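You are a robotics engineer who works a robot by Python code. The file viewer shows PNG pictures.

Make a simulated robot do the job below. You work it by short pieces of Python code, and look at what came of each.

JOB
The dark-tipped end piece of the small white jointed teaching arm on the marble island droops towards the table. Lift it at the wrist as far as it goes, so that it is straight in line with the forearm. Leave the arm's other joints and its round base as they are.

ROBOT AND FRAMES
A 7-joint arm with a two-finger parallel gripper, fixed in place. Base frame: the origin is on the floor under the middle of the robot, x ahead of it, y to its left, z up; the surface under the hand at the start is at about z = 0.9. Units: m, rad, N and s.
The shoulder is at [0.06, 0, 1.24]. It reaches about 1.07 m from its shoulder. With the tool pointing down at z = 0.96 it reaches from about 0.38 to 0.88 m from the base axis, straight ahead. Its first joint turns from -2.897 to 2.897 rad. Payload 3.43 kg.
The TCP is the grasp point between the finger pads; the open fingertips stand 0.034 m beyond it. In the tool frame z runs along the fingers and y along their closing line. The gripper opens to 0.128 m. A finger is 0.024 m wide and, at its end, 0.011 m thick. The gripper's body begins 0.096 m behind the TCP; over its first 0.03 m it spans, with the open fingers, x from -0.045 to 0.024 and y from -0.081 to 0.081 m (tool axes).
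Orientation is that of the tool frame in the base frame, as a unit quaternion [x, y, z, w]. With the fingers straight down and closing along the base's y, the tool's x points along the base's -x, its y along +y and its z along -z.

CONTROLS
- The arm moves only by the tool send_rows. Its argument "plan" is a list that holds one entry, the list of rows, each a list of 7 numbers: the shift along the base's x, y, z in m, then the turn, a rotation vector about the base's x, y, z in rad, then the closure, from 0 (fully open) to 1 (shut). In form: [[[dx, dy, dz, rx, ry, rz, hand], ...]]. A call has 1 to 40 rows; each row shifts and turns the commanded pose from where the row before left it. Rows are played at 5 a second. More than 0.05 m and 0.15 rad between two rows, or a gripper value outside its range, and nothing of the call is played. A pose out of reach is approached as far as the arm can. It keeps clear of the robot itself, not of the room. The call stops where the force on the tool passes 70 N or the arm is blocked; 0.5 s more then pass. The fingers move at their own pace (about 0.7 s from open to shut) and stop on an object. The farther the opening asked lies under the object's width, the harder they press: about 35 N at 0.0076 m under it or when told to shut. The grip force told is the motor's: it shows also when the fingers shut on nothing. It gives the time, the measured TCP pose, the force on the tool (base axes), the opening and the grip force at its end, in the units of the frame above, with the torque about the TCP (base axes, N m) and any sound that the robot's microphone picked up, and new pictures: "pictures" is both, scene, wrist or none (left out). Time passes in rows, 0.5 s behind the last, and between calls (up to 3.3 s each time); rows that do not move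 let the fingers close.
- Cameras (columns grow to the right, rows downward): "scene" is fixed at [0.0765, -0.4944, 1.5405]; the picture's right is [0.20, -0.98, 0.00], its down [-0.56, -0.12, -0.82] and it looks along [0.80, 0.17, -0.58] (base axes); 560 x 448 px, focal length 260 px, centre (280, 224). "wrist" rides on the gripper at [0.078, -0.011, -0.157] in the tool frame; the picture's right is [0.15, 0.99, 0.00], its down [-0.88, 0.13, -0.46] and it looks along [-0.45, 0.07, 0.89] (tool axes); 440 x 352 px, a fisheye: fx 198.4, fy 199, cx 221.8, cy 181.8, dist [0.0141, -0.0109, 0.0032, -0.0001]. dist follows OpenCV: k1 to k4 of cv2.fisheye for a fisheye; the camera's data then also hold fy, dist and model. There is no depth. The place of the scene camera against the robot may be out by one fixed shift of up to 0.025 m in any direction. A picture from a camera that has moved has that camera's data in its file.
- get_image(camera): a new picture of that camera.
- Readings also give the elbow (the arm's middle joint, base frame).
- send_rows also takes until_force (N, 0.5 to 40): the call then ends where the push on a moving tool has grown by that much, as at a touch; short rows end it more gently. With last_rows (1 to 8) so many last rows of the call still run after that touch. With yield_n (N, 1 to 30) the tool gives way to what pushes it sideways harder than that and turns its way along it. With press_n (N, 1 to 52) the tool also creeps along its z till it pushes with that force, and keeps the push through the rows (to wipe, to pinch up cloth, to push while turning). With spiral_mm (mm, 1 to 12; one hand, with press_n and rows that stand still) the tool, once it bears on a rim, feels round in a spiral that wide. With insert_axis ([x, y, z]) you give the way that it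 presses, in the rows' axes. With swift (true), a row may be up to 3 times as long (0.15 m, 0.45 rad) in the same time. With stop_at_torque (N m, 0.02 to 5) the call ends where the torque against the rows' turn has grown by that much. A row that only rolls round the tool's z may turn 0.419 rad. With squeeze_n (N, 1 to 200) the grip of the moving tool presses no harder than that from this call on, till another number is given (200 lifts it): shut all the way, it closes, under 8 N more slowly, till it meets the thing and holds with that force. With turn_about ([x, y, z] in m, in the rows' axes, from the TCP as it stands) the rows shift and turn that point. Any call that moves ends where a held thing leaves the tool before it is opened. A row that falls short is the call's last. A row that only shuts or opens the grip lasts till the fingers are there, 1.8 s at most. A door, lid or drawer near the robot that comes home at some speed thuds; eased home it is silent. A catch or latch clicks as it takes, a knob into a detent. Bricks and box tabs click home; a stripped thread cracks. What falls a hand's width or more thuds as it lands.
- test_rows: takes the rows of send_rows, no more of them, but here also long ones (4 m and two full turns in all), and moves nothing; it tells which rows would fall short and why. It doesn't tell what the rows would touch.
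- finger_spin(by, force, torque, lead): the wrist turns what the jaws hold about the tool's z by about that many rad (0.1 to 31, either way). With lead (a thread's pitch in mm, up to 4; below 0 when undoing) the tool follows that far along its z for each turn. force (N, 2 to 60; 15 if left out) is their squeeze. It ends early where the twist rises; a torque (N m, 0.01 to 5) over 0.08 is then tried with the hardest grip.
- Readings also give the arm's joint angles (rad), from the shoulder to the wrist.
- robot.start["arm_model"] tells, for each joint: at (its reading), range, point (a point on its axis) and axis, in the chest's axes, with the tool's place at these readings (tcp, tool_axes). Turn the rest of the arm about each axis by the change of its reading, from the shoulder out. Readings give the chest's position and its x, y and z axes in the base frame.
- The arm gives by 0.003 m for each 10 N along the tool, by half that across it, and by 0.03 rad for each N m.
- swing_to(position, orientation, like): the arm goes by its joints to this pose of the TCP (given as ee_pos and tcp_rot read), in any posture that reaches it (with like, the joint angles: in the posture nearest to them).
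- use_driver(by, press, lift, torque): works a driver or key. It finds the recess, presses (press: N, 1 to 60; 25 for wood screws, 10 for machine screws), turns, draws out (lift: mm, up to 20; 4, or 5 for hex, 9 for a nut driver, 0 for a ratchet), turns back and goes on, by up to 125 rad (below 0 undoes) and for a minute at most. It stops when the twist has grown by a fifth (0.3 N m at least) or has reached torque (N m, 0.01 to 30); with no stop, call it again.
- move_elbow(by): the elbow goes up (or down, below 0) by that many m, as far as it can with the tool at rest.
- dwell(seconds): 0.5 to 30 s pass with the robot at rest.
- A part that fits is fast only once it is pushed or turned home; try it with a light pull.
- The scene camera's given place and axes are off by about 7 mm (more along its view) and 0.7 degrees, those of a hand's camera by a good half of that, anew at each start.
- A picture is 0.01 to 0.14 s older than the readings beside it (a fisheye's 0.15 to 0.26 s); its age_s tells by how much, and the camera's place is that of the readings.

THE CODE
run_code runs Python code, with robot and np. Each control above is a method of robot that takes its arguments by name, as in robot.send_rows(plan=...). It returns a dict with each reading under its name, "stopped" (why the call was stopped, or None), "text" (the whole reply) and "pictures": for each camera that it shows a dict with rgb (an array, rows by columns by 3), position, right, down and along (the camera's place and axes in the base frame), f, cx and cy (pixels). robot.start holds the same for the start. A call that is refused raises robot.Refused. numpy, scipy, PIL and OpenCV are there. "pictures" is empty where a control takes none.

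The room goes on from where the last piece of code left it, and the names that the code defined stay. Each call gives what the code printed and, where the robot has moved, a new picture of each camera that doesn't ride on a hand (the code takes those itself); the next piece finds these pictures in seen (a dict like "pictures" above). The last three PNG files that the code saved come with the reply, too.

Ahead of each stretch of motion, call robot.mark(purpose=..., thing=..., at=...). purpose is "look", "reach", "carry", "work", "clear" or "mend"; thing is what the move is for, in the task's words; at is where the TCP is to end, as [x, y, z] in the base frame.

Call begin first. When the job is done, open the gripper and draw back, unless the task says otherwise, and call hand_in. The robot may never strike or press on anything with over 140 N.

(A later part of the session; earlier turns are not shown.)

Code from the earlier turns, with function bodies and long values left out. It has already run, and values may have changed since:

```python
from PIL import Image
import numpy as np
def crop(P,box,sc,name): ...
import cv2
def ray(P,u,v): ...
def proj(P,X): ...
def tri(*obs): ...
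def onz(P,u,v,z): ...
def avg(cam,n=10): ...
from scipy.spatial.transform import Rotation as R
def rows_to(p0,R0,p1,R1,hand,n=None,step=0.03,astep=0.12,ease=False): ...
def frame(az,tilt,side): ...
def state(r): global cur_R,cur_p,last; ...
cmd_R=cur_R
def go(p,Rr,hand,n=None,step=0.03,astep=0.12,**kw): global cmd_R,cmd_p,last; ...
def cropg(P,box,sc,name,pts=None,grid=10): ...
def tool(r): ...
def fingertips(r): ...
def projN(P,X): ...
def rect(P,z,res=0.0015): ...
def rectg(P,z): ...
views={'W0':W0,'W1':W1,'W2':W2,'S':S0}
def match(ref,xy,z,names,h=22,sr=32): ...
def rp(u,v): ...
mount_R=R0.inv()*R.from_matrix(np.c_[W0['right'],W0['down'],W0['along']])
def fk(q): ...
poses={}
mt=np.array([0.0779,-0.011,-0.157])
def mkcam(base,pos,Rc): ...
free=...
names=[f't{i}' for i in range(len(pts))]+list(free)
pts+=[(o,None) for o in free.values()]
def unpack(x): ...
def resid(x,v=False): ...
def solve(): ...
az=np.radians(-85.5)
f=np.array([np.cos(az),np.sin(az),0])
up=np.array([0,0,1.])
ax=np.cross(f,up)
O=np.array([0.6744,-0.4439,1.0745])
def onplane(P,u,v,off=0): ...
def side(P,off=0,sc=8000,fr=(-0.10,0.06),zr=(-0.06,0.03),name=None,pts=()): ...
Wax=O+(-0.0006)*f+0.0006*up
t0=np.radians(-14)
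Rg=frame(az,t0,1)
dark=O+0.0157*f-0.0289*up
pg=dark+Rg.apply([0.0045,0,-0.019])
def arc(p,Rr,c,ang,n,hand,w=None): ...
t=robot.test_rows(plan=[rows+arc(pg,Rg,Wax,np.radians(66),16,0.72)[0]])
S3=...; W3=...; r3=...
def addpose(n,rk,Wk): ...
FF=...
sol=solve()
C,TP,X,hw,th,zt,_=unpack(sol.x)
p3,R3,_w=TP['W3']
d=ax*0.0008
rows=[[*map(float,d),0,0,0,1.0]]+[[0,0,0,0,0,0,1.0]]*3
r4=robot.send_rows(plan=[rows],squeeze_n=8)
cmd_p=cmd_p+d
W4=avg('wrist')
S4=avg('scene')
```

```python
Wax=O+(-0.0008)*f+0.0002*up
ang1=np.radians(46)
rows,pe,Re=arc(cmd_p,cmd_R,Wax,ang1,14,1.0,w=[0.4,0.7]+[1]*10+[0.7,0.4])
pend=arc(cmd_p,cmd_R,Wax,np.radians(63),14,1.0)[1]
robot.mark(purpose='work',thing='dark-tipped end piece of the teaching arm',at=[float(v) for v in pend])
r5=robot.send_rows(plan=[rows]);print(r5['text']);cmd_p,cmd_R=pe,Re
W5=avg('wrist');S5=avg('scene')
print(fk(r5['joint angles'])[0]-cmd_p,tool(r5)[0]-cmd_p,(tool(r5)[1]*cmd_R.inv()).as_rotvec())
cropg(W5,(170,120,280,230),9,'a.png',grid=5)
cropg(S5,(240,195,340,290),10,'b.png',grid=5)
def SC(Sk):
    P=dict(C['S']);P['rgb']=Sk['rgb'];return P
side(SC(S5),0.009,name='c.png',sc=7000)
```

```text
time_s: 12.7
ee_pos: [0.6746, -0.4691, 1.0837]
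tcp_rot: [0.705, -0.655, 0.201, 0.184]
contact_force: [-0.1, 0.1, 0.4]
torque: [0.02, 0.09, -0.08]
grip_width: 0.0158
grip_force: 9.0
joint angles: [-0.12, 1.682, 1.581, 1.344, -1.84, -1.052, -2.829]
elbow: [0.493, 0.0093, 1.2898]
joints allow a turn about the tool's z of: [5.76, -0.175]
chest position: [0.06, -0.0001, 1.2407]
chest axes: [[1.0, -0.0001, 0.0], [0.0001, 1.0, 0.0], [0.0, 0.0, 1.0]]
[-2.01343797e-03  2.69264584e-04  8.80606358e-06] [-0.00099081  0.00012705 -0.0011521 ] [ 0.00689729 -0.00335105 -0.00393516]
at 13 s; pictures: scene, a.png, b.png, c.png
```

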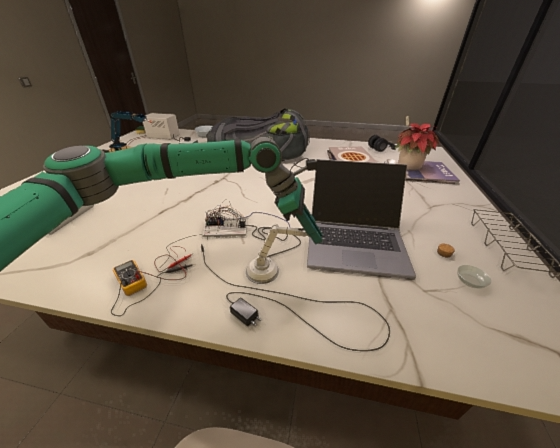

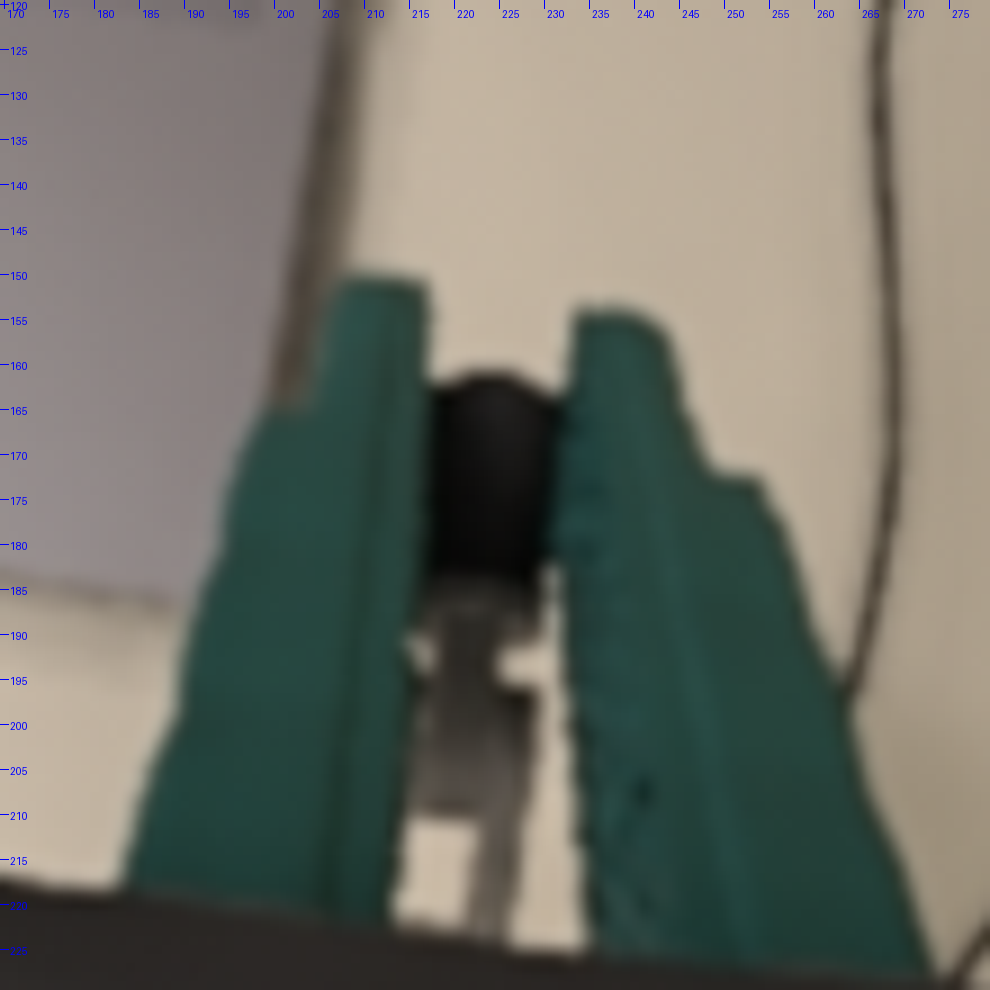

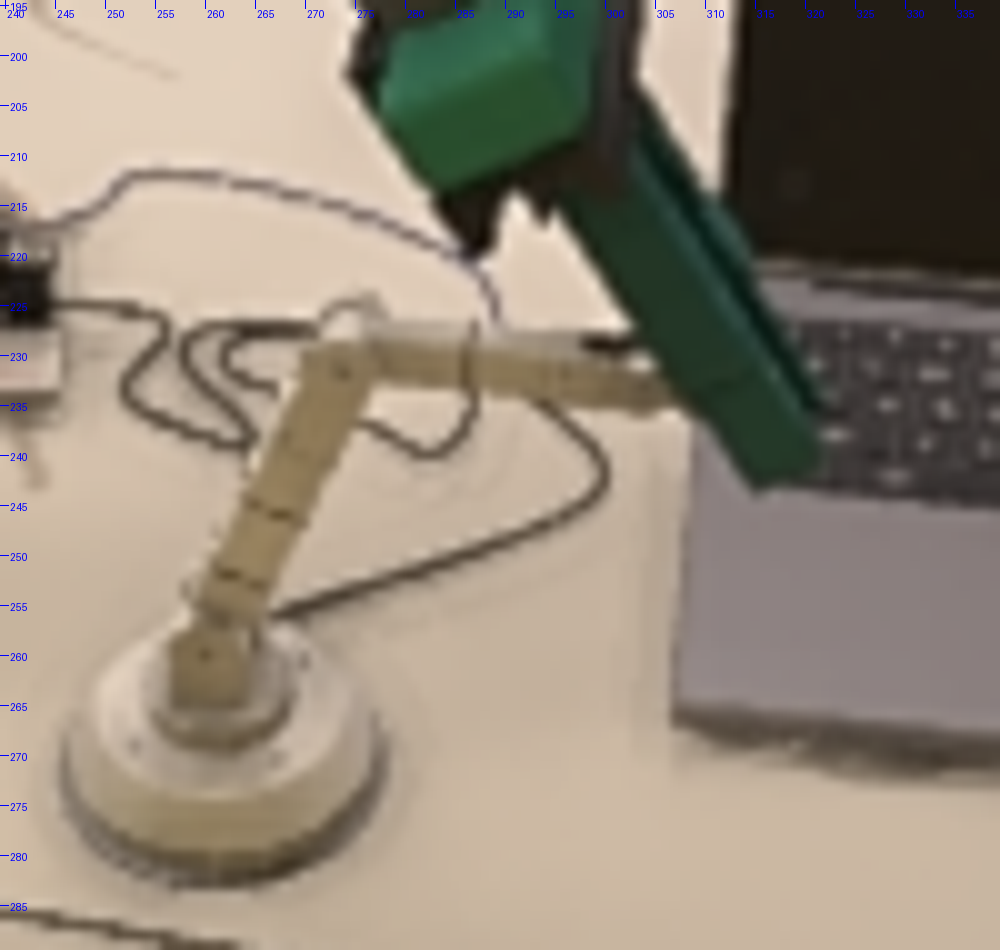

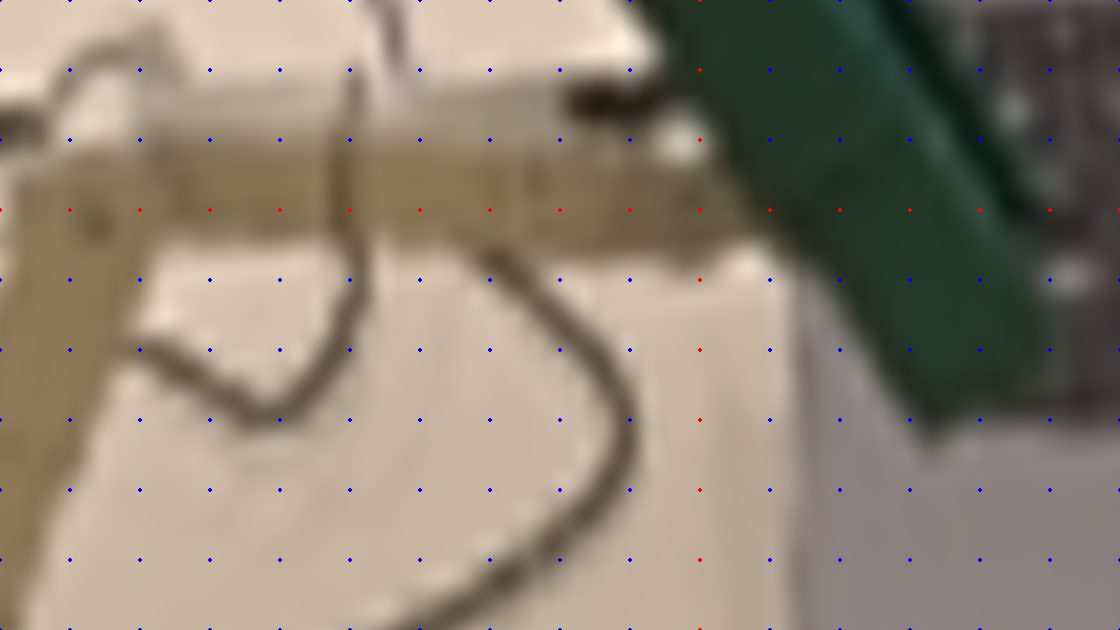

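```python
ang2=np.radians(19)
wts=np.array([0.7,1,1,1,1,0.8,0.6,0.5,0.4])
rows,pe,Re=arc(cmd_p,cmd_R,Wax,ang2,9,1.0,w=wts)
corr=-ax*0.001+f*0.0006+up*0.0002
for r_,k in zip(rows,wts/wts.sum()):
    for i in range(3): r_[i]+=float(corr[i]*k)
t=robot.test_rows(plan=[rows]);print(t['text'])
if 'every row' in t['text']:
    robot.mark(purpose='work',thing='dark-tipped end piece of the teaching arm',at=[float(v) for v in pe+corr])
    r6=robot.send_rows(plan=[rows]);print(r6['text']);cmd_p,cmd_R=pe+corr,Re
    W6=avg('wrist');S6=avg('scene')
    print(fk(r6['joint angles'])[0]-cmd_p,tool(r6)[0]-cmd_p,(tool(r6)[1]*cmd_R.inv()).as_rotvec())
    cropg(W6,(170,120,280,230),9,'a.png',grid=5)
    cropg(S6,(240,195,340,290),10,'b.png',grid=5)
    side(SC(S6),0.009,name='c.png',sc=7000)
```

```text
every row is in reach
time_s: 14.8
ee_pos: [0.6743, -0.4647, 1.0919]
tcp_rot: [0.663, -0.613, 0.315, 0.293]
contact_force: [-0.5, 1.7, 0.4]
torque: [0.02, -0.03, 0.01]
grip_width: 0.0158
grip_force: 8.4
joint angles: [-0.271, 1.524, 1.492, 1.492, -1.817, -0.798, -2.756]
elbow: [0.489, 0.079, 1.2232]
joints allow a turn about the tool's z of: [5.76, -0.873]
chest position: [0.06, 0.0, 1.2407]
chest axes: [[1.0, -0.0002, 0.0], [0.0002, 1.0, 0.0], [0.0, 0.0, 1.0]]
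[-0.00052214  0.00141498 -0.0015729 ] [-0.00196373  0.00033184 -0.00111013] [ 0.00069899  0.00238867 -0.00131969]
at 15 s; pictures: scene, a.png, b.png, c.png
```

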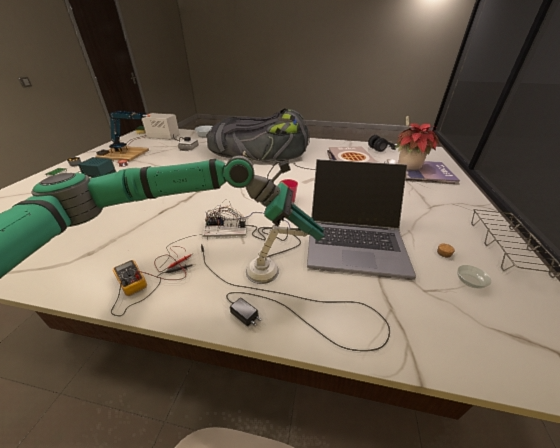

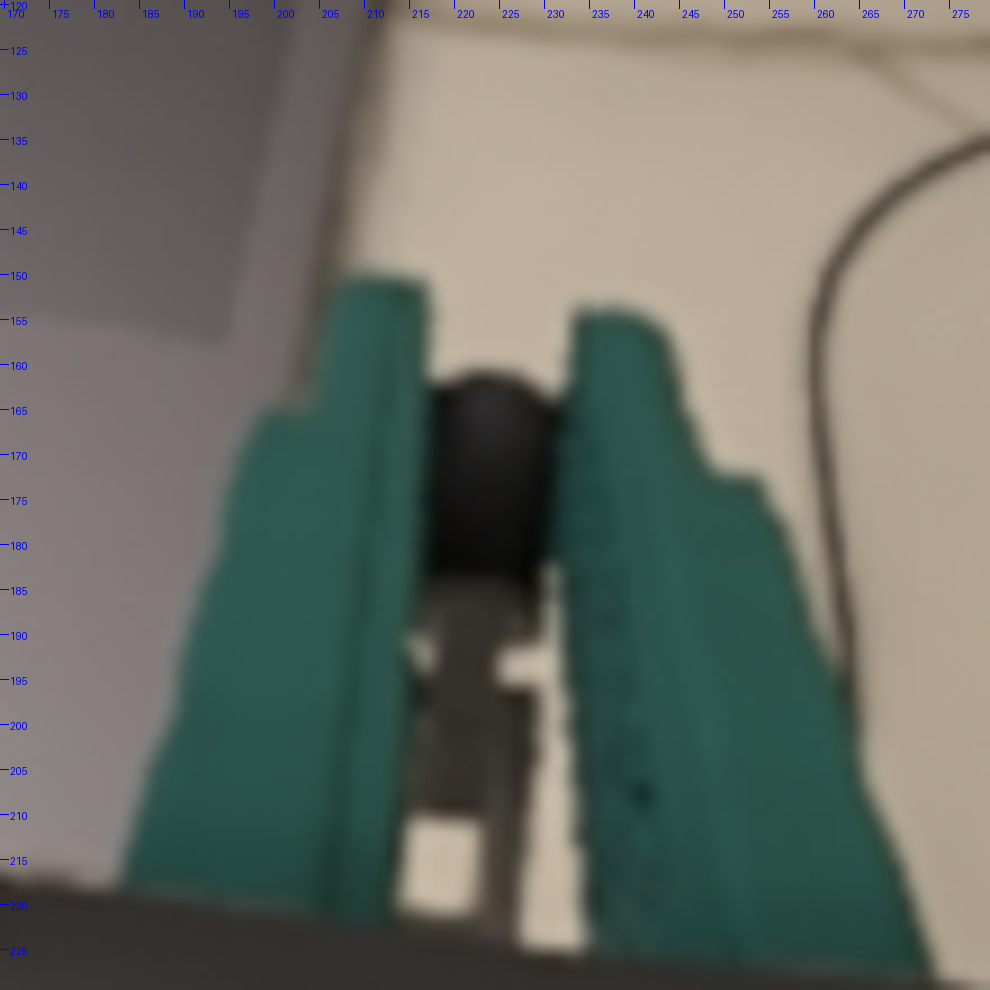

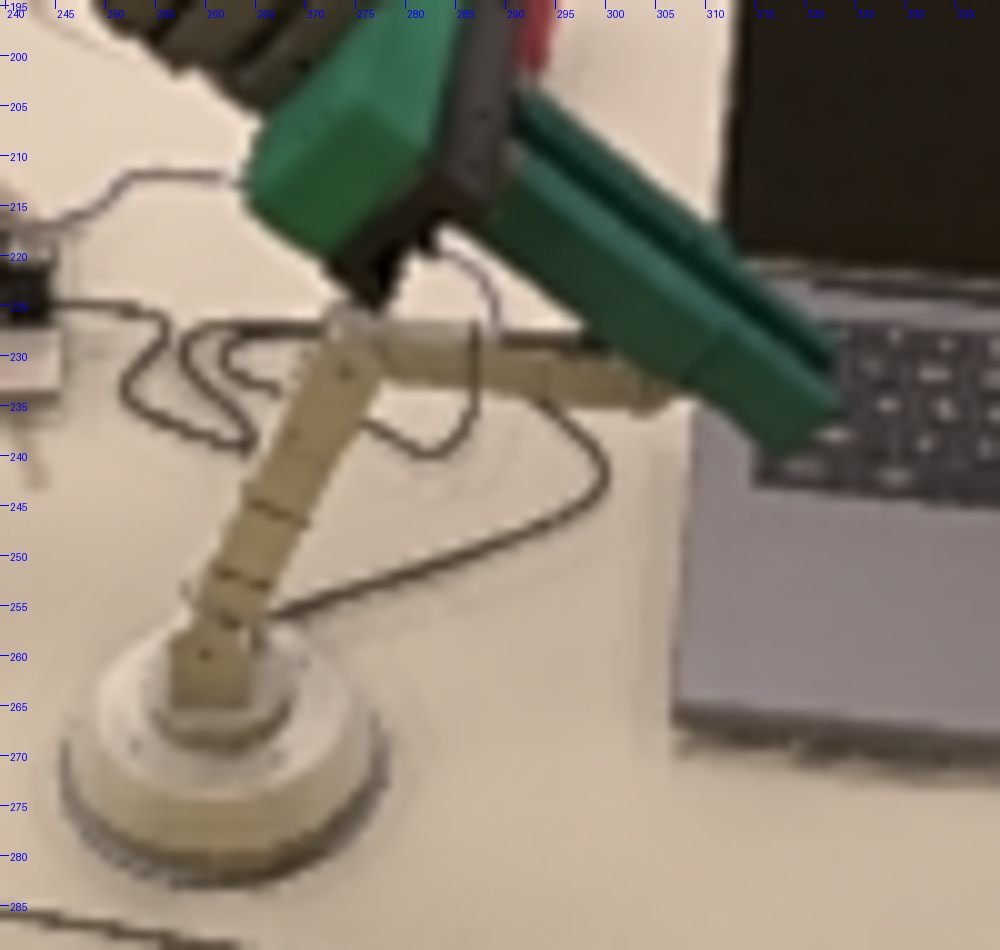

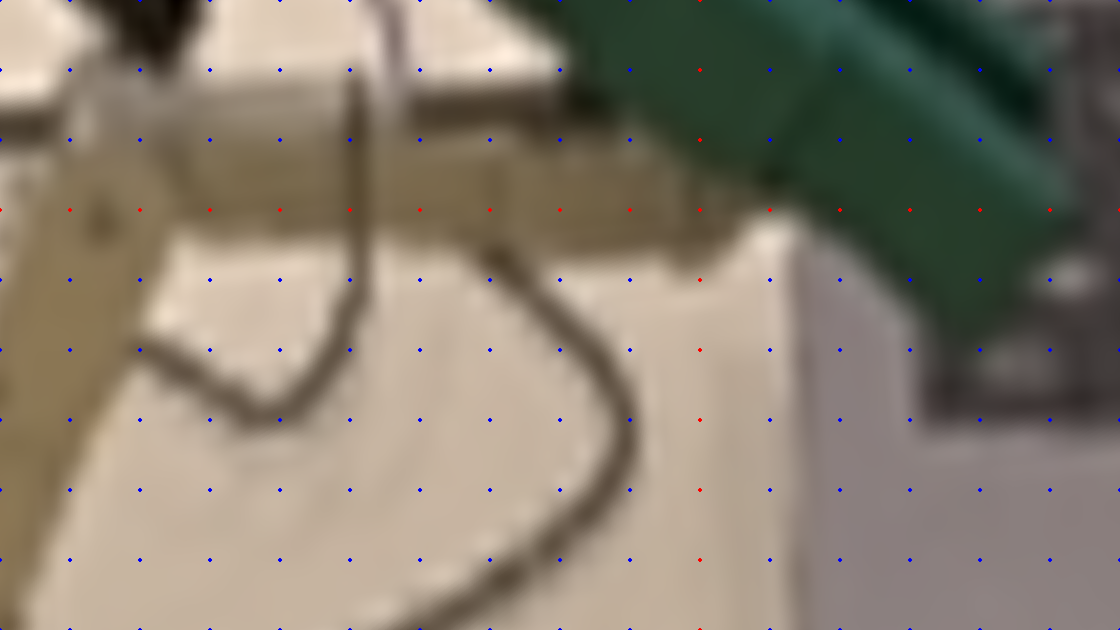

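```python
r7=robot.dwell(seconds=1.0);print(r7['text'])
def diffim(A,B,box,sc,name):
    a=A['rgb'].astype(float).mean(2);b=B['rgb'].astype(float).mean(2)
    P={'rgb':np.stack([a,b,b],-1).clip(0,255).astype(np.uint8)};cropg(P,box,sc,name,grid=5)
diffim(S3,S6,(240,215,325,290),12,'a.png')
diffim(W5,W6,(200,145,245,230),12,'b.png')
crop(W6,(0,0,440,352),2,'c.png')
for Wk in (W3,W4,W5,W6):
    g=Wk['rgb'].astype(float).mean(2)
    print(g[157:166,224].round(0),g[207:215,218].round(0),g[188:199,227].round(0))
```

```text
time_s: 15.8
ee_pos: [0.6746, -0.4648, 1.0921]
tcp_rot: [0.663, -0.612, 0.317, 0.293]
contact_force: [-0.7, 1.1, -0.7]
mean force: [0.12, 0.23, -0.43]
torque: [0.02, -0.03, 0.01]
grip_width: 0.0157
grip_force: 8.2
joint angles: [-0.271, 1.525, 1.492, 1.492, -1.817, -0.798, -2.758]
elbow: [0.489, 0.079, 1.2232]
chest position: [0.0599, -0.0001, 1.2407]
chest axes: [[1.0, -0.0002, 0.0], [0.0002, 1.0, 0.0], [0.0, 0.0, 1.0]]
[172. 172. 169. 142.  79.  27.  22.  26.  26.] [150. 159. 167. 162. 113.  54.  26.  27.] [66. 71. 75. 80. 89. 96. 97. 84. 54. 40. 44.]
[174. 175. 168. 136.  73.  18.  10.  11.  11.] [139. 153. 164. 160. 115.  61.  37.  36.] [ 57.  74.  86.  96. 108. 120. 121. 102.  57.  25.  24.]
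[179. 181. 178. 151.  84.  30.  29.  30.  30.] [ 79.  77.  73.  95. 146. 180. 186. 184.] [ 53.  63.  70.  95. 139. 167. 169. 137.  75.  29.  29.]
[175. 177. 176. 150.  89.  45.  44.  45.  44.] [ 51.  50.  50.  83. 140. 177. 183. 181.] [ 51.  59.  61.  87. 137. 168. 173. 143.  82.  38.  37.]
at 16 s; pictures: scene, a.png, b.png, c.png
```

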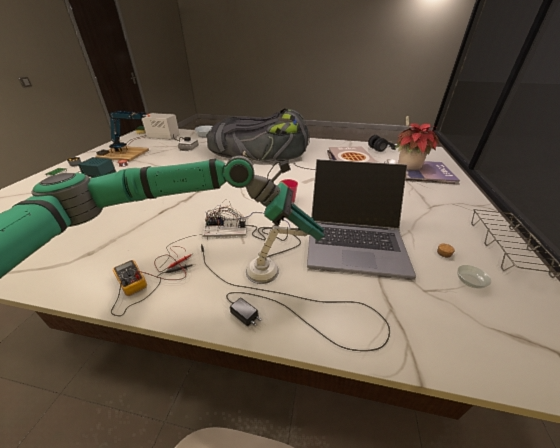

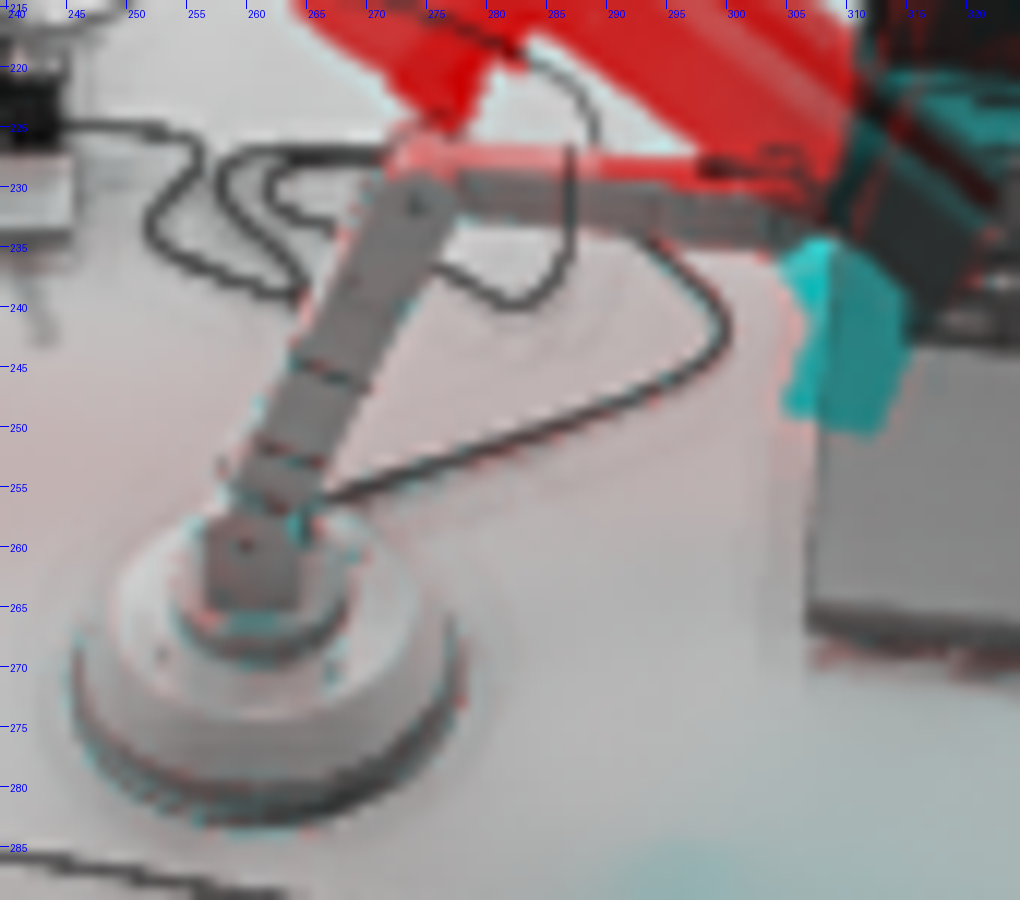

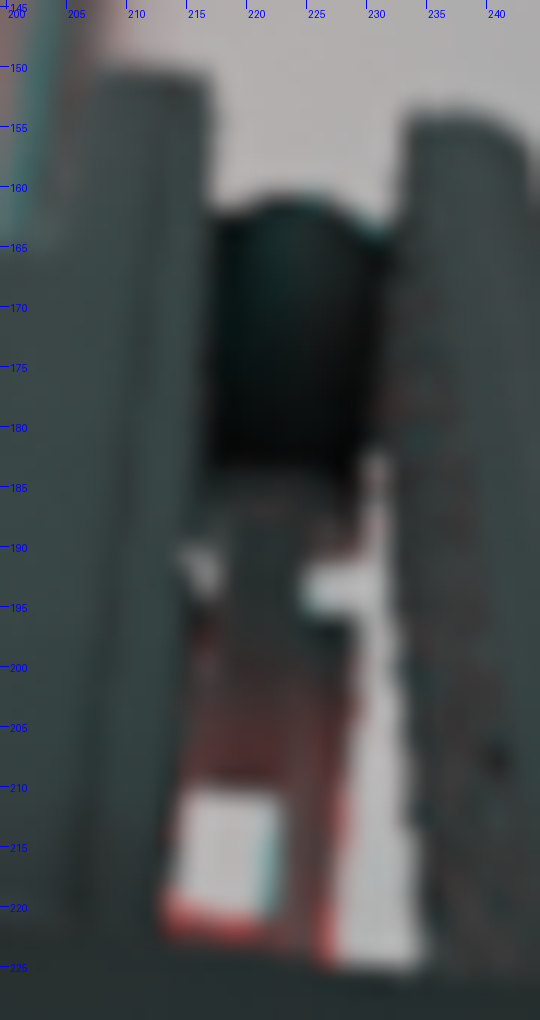

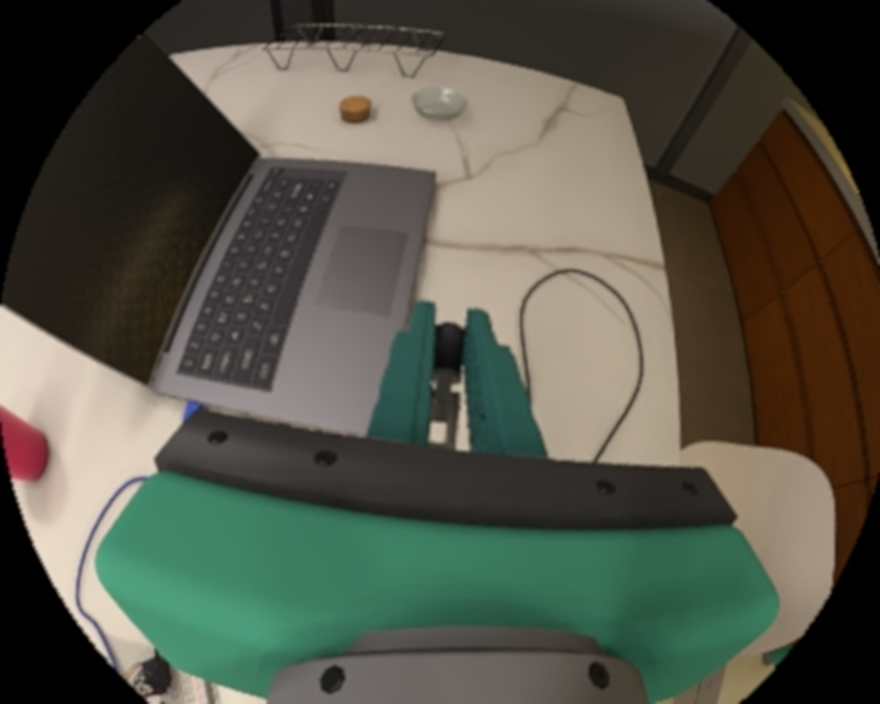

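```python
print('turned so far',np.degrees((fk(r7['joint angles'])[1]*fk(r4['joint angles'])[1].inv()).as_rotvec()@ax))
rows,pe,Re=arc(cmd_p,cmd_R,Wax,np.radians(4),5,1.0)
t=robot.test_rows(plan=[rows]);print(t['text'])
if 'every row' in t['text']:
    robot.mark(purpose='work',thing='dark-tipped end piece of the teaching arm',at=[float(v) for v in pe])
    r8=robot.send_rows(plan=[rows],stop_at_torque=0.05);print(r8['text'],r8['stopped']);cmd_p,cmd_R=pe,Re
    W8=avg('wrist');S8=avg('scene')
    print('turned',np.degrees((fk(r8['joint angles'])[1]*fk(r4['joint angles'])[1].inv()).as_rotvec()@ax))
    print(fk(r8['joint angles'])[0]-cmd_p,tool(r8)[0]-cmd_p,(tool(r8)[1]*cmd_R.inv()).as_rotvec())
    diffim(S6,S8,(240,215,325,290),12,'a.png')
    diffim(W6,W8,(200,145,245,230),12,'b.png')
    side(SC(S8),0.009,name='c.png',sc=7000)
    for Wk in (W6,W8):
        g=Wk['rgb'].astype(float).mean(2)
        print(g[157:166,224].round(0),g[207:215,218].round(0),g[188:199,227].round(0))
```

```text
turned so far 65.32703481611158
every row is in reach
time_s: 17.7
ee_pos: [0.6757, -0.4632, 1.0949]
tcp_rot: [0.651, -0.604, 0.338, 0.313]
contact_force: [0.3, 0.9, -1.0]
torque: [-0.03, -0.01, -0.03]
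grip_width: 0.0157
grip_force: 8.7
joint angles: [-0.291, 1.484, 1.468, 1.51, -1.817, -0.761, -2.721]
elbow: [0.4875, 0.0865, 1.2074]
joints allow a turn about the tool's z of: [5.76, -0.873]
chest position: [0.0599, -0.0001, 1.2407]
chest axes: [[1.0, 0.0006, 0.0], [-0.0006, 1.0, 0.0], [0.0, 0.0, 1.0]] None
turned 69.14349836008734
[-5.63896287e-04  7.16755532e-05  7.23295316e-04] [-0.00045931  0.00050507  0.00039893] [ 0.00292261 -0.00055445 -0.00327004]
[175. 177. 176. 150.  89.  45.  44.  45.  44.] [ 51.  50.  50.  83. 140. 177. 183. 181.] [ 51.  59.  61.  87. 137. 168. 173. 143.  82.  38.  37.]
[170. 173. 171. 146.  87.  47.  47.  48.  47.] [ 54.  55.  57.  86. 138. 173. 180. 178.] [ 56.  63.  64.  87. 135. 167. 170. 141.  82.  44.  44.]
at 18 s; pictures: scene, a.png, b.png, c.png
```

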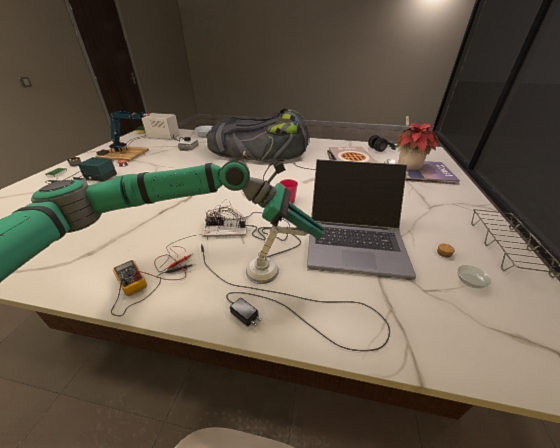

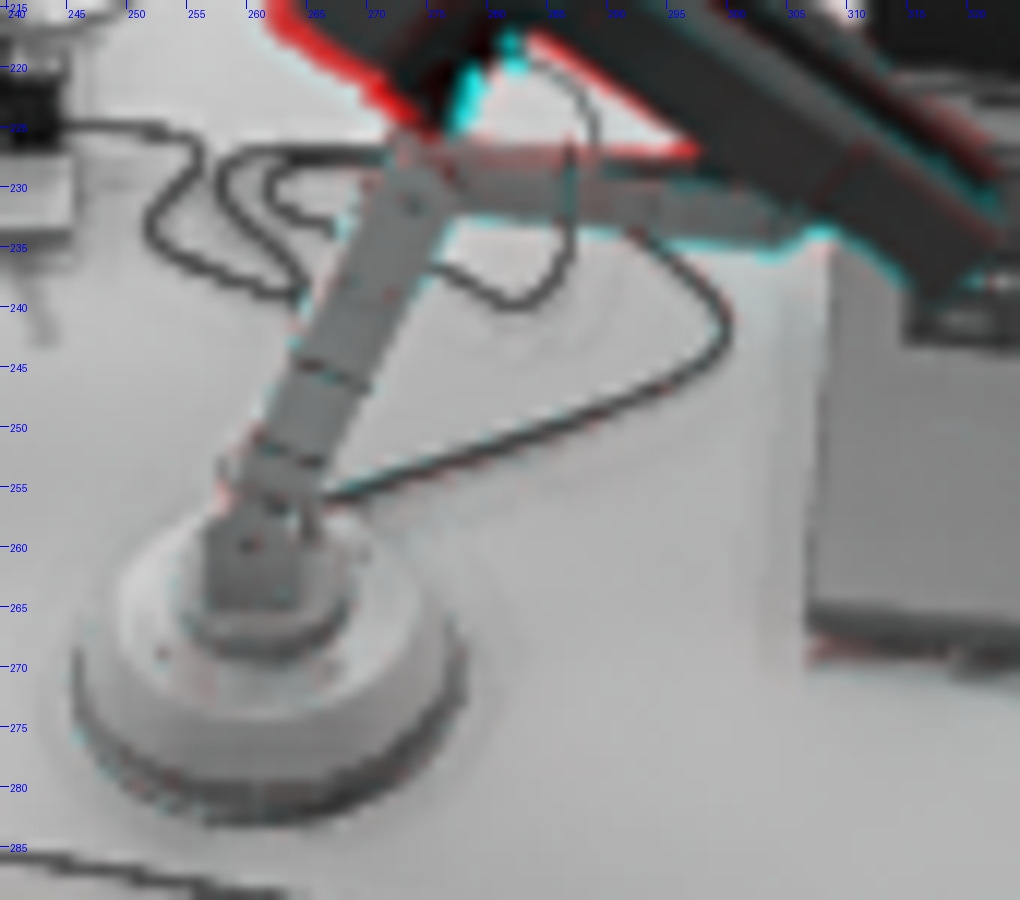

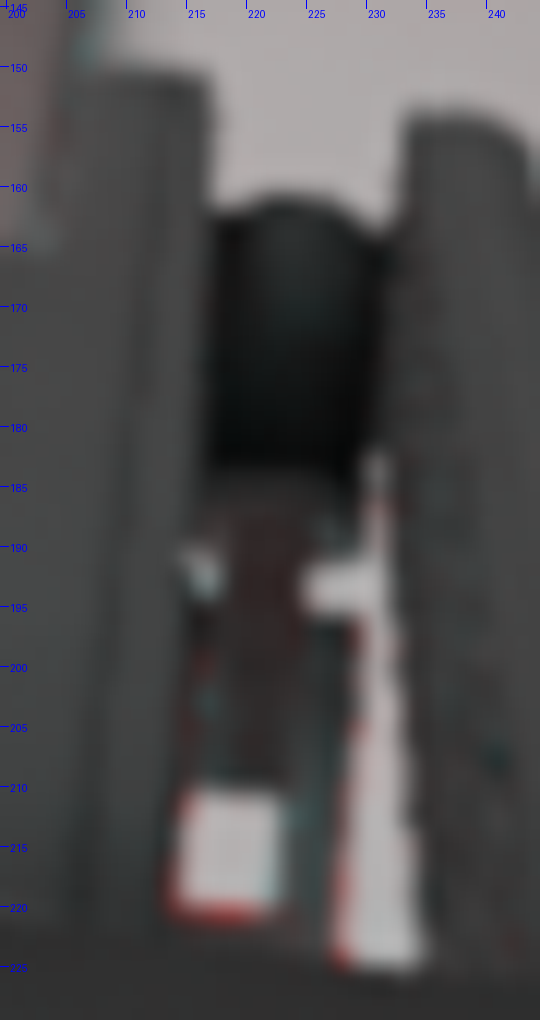

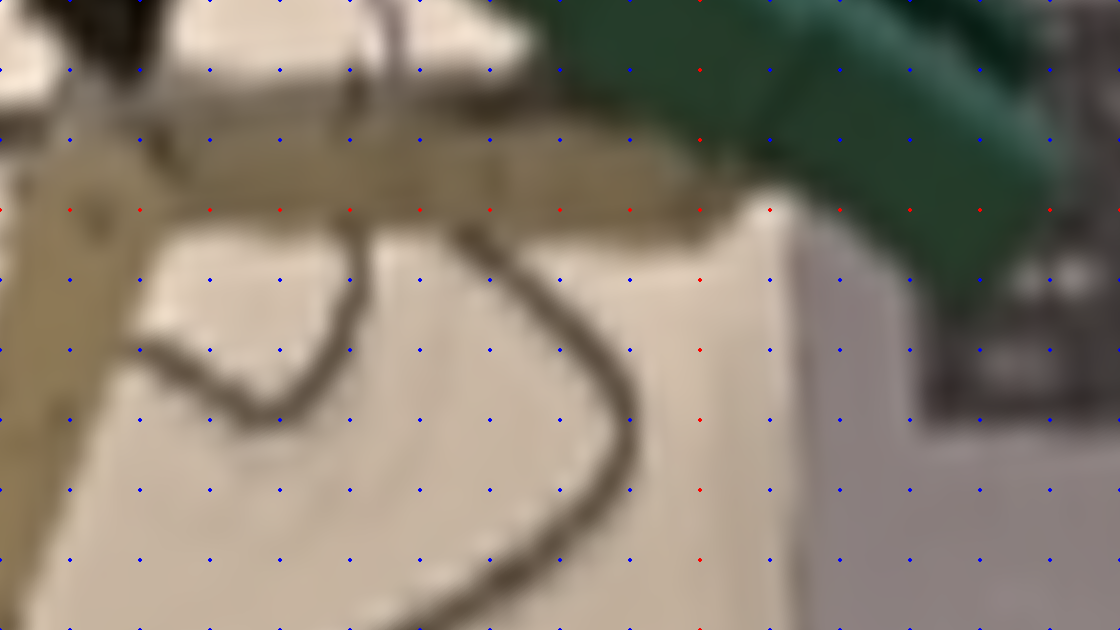

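```python
from PIL import ImageDraw
def cylpts(c,ang,r0,r1,rad):
    d=f*np.cos(ang)+up*np.sin(ang);n=np.cross(ax,d);t=np.linspace(0,2*np.pi,40)
    return [c+d*r+rad*(np.cos(t)[:,None]*ax+np.sin(t)[:,None]*n) for r in (r0,r1)]
def overlay(P,cen,half,sc,c,angs):
    box=(int(cen[0]-half),int(cen[1]-half),int(cen[0]+half),int(cen[1]+half))
    out=[]
    for a in angs:
        im=Image.fromarray((255*(P['rgb']/255.)**0.7).astype(np.uint8)).crop(box).resize((2*half*sc,2*half*sc),Image.BICUBIC);d=ImageDraw.Draw(im)
        A=cylpts(c,np.radians(a),0.023,0.043,0.0079);uv=np.vstack([projN(P,q) for q in A]);uv=(uv+0.5-box[:2])*sc
        h=cv2.convexHull(uv.astype(np.float32))[:,0];d.line([tuple(p) for p in h]+[tuple(h[0])],fill=(255,0,0))
        for o in(-0.008,0,0.008):
            u=(projN(P,c+ax*o)+0.5-box[:2])*sc;d.ellipse([u[0]-2,u[1]-2,u[0]+2,u[1]+2],fill=(0,0,255))
        d.text((2,2),str(a),fill=(255,255,0));out.append(np.array(im))
    return np.hstack(out)
c0=Wax-ax*0.0005
rowsim=[overlay(C['S'],(308,237),10,14,c0,(-55,-60,-65,-70)),overlay(C['W0'],(121,165),10,14,c0,(-55,-60,-65,-70)),overlay(C['W1'],(176,96),20,7,c0,(-55,-60,-65,-70)),overlay(C['W2'],(220,158),20,7,c0,(-55,-60,-65,-70))]
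Image.fromarray(np.vstack(rowsim)).save('a.png')
cropg(S8,(285,215,330,245),22,'b.png',grid=5)
```

```text
at 18 s; pictures: a.png, b.png
```

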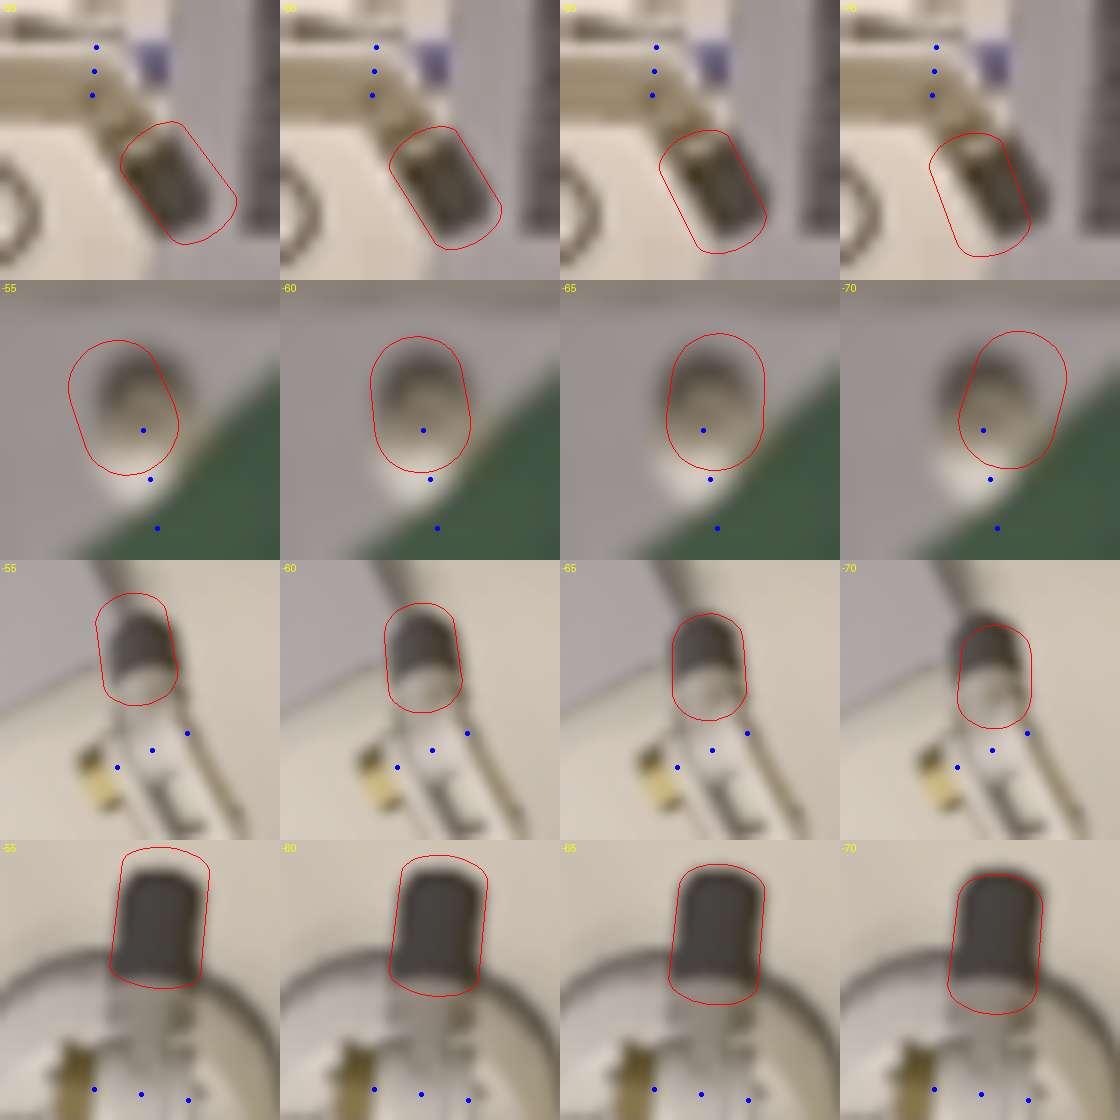

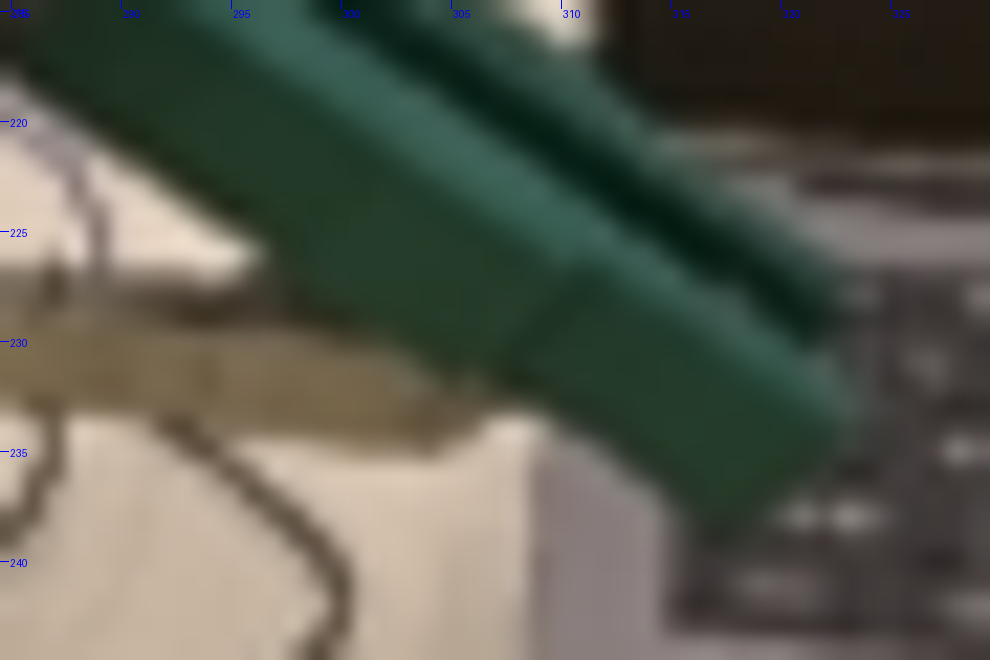

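```python
robot.mark(purpose='clear',thing='dark-tipped end piece of the teaching arm',at=[float(v) for v in cmd_p])
r9=robot.send_rows(plan=[[[0,0,0,0,0,0,0.0]]]);print(r9['text'])
W9=avg('wrist');S9=avg('scene')
cropg(S9,(255,200,335,270),13,'a.png',grid=5)
cropg(W9,(190,140,260,230),11,'b.png',grid=5)
side(SC(S9),0.0,name='c.png',sc=7000)
for Wk in (W8,W9):
    g=Wk['rgb'].astype(float).mean(2)
    print(g[157:166,224].round(0),g[207:225,218].round(0),g[188:199,227].round(0))
```

```text
time_s: 19.4
ee_pos: [0.6762, -0.4642, 1.0934]
tcp_rot: [0.653, -0.602, 0.339, 0.311]
contact_force: [0.7, -0.3, -0.3]
mean force: [-0.04, 0.06, 0.15]
torque: [-0.02, -0.01, -0.02]
grip_width: 0.1281
grip_force: 0.0
joint angles: [-0.293, 1.484, 1.471, 1.515, -1.808, -0.754, -2.733]
elbow: [0.4867, 0.0867, 1.2052]
joints allow a turn about the tool's z of: [5.76, -0.873]
chest position: [0.06, -0.0001, 1.2407]
chest axes: [[1.0, 0.0002, 0.0], [-0.0002, 1.0, 0.0], [0.0, 0.0, 1.0]]
[170. 173. 171. 146.  87.  47.  47.  48.  47.] [ 54.  55.  57.  86. 138. 173. 180. 178. 178. 178. 179. 181. 168. 112.
  59.  50.  51.  48.] [ 56.  63.  64.  87. 135. 167. 170. 141.  82.  44.  44.]
[172. 173. 172. 156. 115.  81.  74.  75.  76.] [107.  91.  76.  85. 125. 158. 169. 170. 169. 169. 169. 170. 166. 157.
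 155. 155. 134.  82.] [140. 110.  86.  91. 122. 150. 162. 158. 147. 151. 160.]
at 19 s; pictures: scene, a.png, b.png, c.png
```

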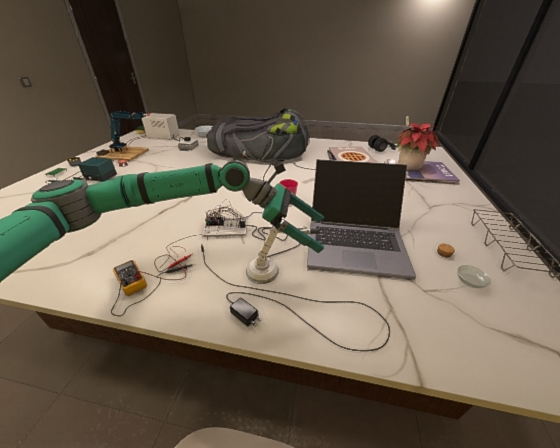

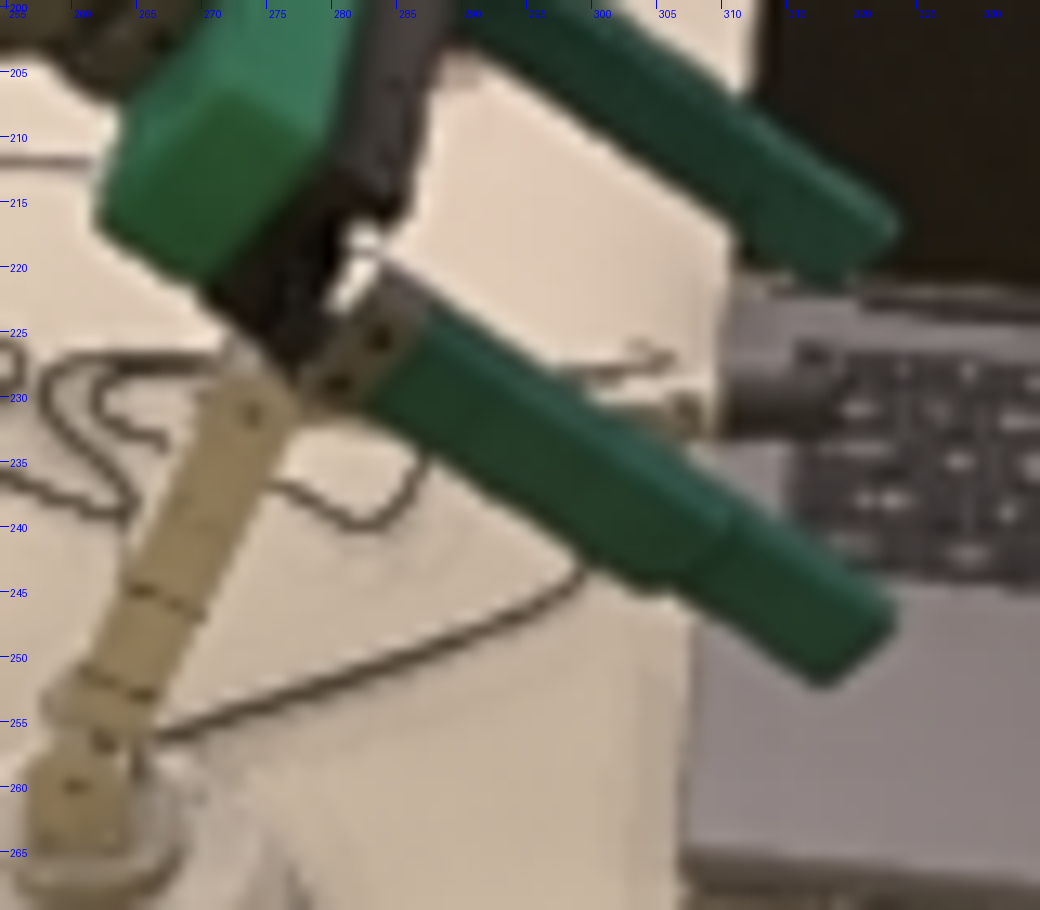

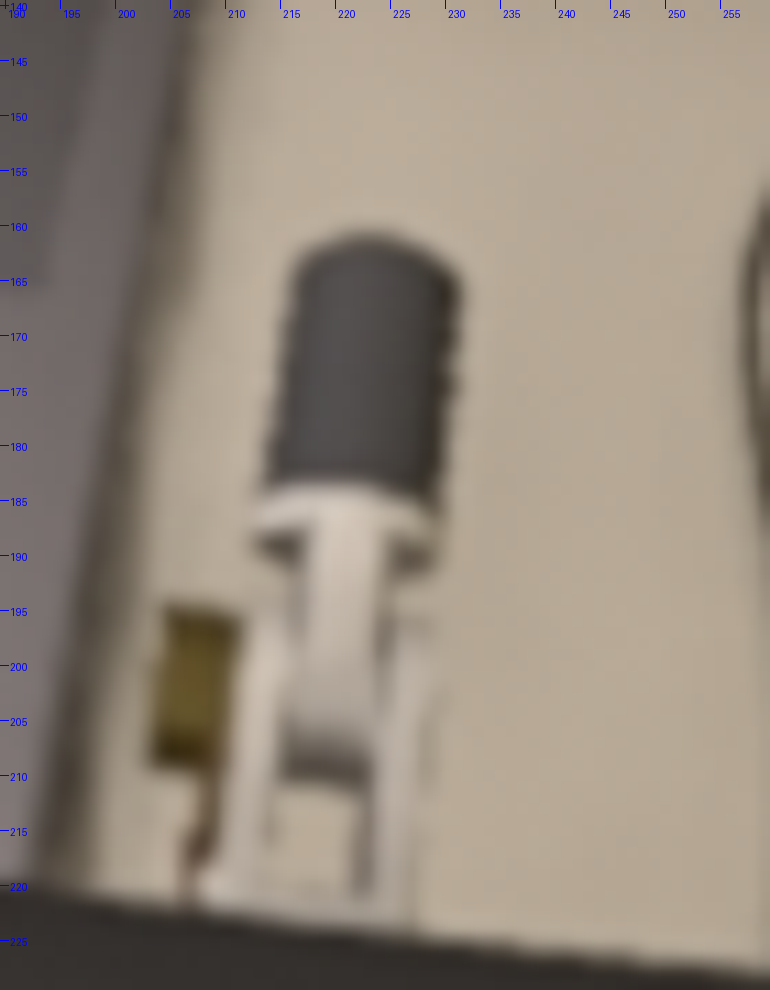

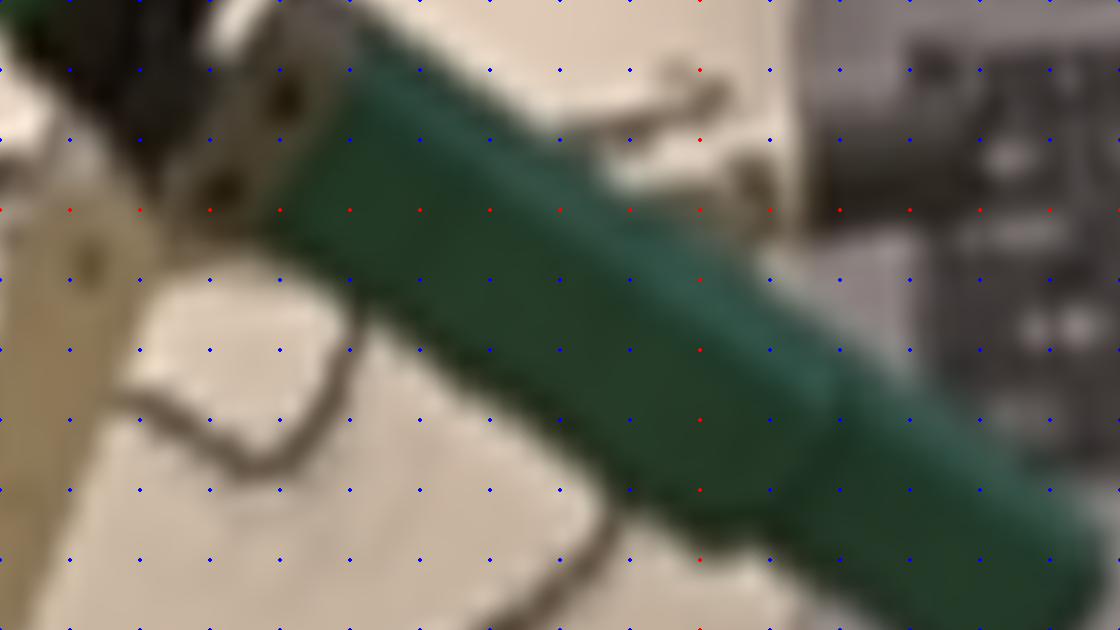

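```python
x=sol.x
def camfor(rk,Wk):
    p,Rr=fk(rk['joint angles']);pr,Rq=tool(rk);p=p*0.6+pr*0.4;Rr=R.from_rotvec((Rq*Rr.inv()).as_rotvec()*0.4)*Rr
    return mkcam(Wk,p+Rr.apply(mt+x[3:6]),Rr*mount_R*R.from_rotvec(x[0:3])),p,Rr
C9,p9,R9=camfor(r9,W9);C3,_,_=camfor(r3,W3)
def loc(Xi): return ((Xi-O)@np.c_[f,ax,up]*1000).round(1)
def atdist(P,u,v,d):
    o,dd=ray(P,u,v);return o+dd*d
for nm,(u3,v3),(u9,v9) in(('pot',(208,202.3),(207.2,202.3)),('dark',(223.6,173),(222.4,173.2))):
    X3=X[names.index('wpot' if nm=='pot' else 'dark')];d=np.linalg.norm(X3-C3['position'])
    print(nm,loc(atdist(C3,u3,v3,d)),loc(atdist(C9,u9,v9,d)))
print('hand',loc(p9),loc(cmd_p))
g=S9['rgb'].astype(float)
for u in (310,311,312,313): print(u,g[224:237,u].mean(1).round(0))
print([onplane(C['S'],312,v,0.0) for v in (227.5,230.3,233.2)])
```

```text
pot [ -0.6 -13.1  -0.7] [  1.1 -11.6   0.2]
dark [ 14.4  -1.8 -28. ] [31.7 -0.7  4.3]
hand [19.9  0.  19.5] [19.9 -0.2 20. ]
310 [136. 124. 126. 128. 115. 116. 100.  78.  65.  64. 112. 134. 122.]
311 [106. 107. 112. 121. 104.  75.  57.  41.  32.  47. 109. 133. 132.]
312 [108. 110. 114. 123. 102.  74.  57.  42.  34.  53. 120. 132. 132.]
313 [113. 112. 114. 125. 104.  75.  58.  44.  34.  56. 124. 131. 130.]
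[array([19.7, 17.1]), array([20.5,  7.4]), array([21.3, -2.8])]
at 19 s; pictures: none, as the robot has not moved
```

```python
Wax2=O-0.0003*f-0.0003*ax+0.0012*up
dark2=O+0.031*f-0.0003*ax+0.0052*up
Rg2=frame(az,np.radians(20),1)
pg2=dark2+Rg2.apply([0,0,-0.019])
rows=rows_to(cmd_p,cmd_R,pg2,Rg2,0.66,n=7,ease=True)
t=robot.test_rows(plan=[rows+arc(pg2,Rg2,Wax2,np.radians(22),10,0.66)[0]]);print(t['text'],pg2)
if 'every row' in t['text']:
    robot.mark(purpose='reach',thing='dark-tipped end piece of the teaching arm',at=[float(v) for v in pg2])
    r10=go(pg2,Rg2,0.66,n=7)
    W10=avg('wrist');S10=avg('scene')
    C10,p10,R10=camfor(r10,W10);print(loc(p10),loc(cmd_p))
    cropg(W10,(180,130,270,230),10,'a.png',grid=5,pts=None)
    cropg(S10,(255,200,335,270),13,'b.png',grid=5)
    print('pred dark',projN(C10,dark2),'pot',projN(C10,Wax2-ax*0.0122))
```

```text
every row is in reach [ 0.67662145 -0.46830255  1.09755416]
time_s: 21.5
ee_pos: [0.6744, -0.4704, 1.0967]
tcp_rot: [0.723, -0.669, 0.126, 0.117]
contact_force: [-0.6, 0.1, -0.4]
torque: [-0.03, -0.03, 0.01]
grip_width: 0.098
grip_force: 0.1
joint angles: [0.007, 1.765, 1.637, 1.178, -1.883, -1.257, -2.813]
elbow: [0.4849, -0.0457, 1.3204]
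joints allow a turn about the tool's z of: [5.76, -0.175]
chest position: [0.0588, -0.0003, 1.2408]
chest axes: [[1.0, -0.0018, 0.0001], [0.0018, 1.0, 0.0], [-0.0001, 0.0, 1.0]]
[25.7  0.3 23.4] [24.5 -0.3 23.1]
pred dark [223.22700408 168.75945198] pot [206.59428125 197.66149582]
at 22 s; pictures: scene, a.png, b.png
```

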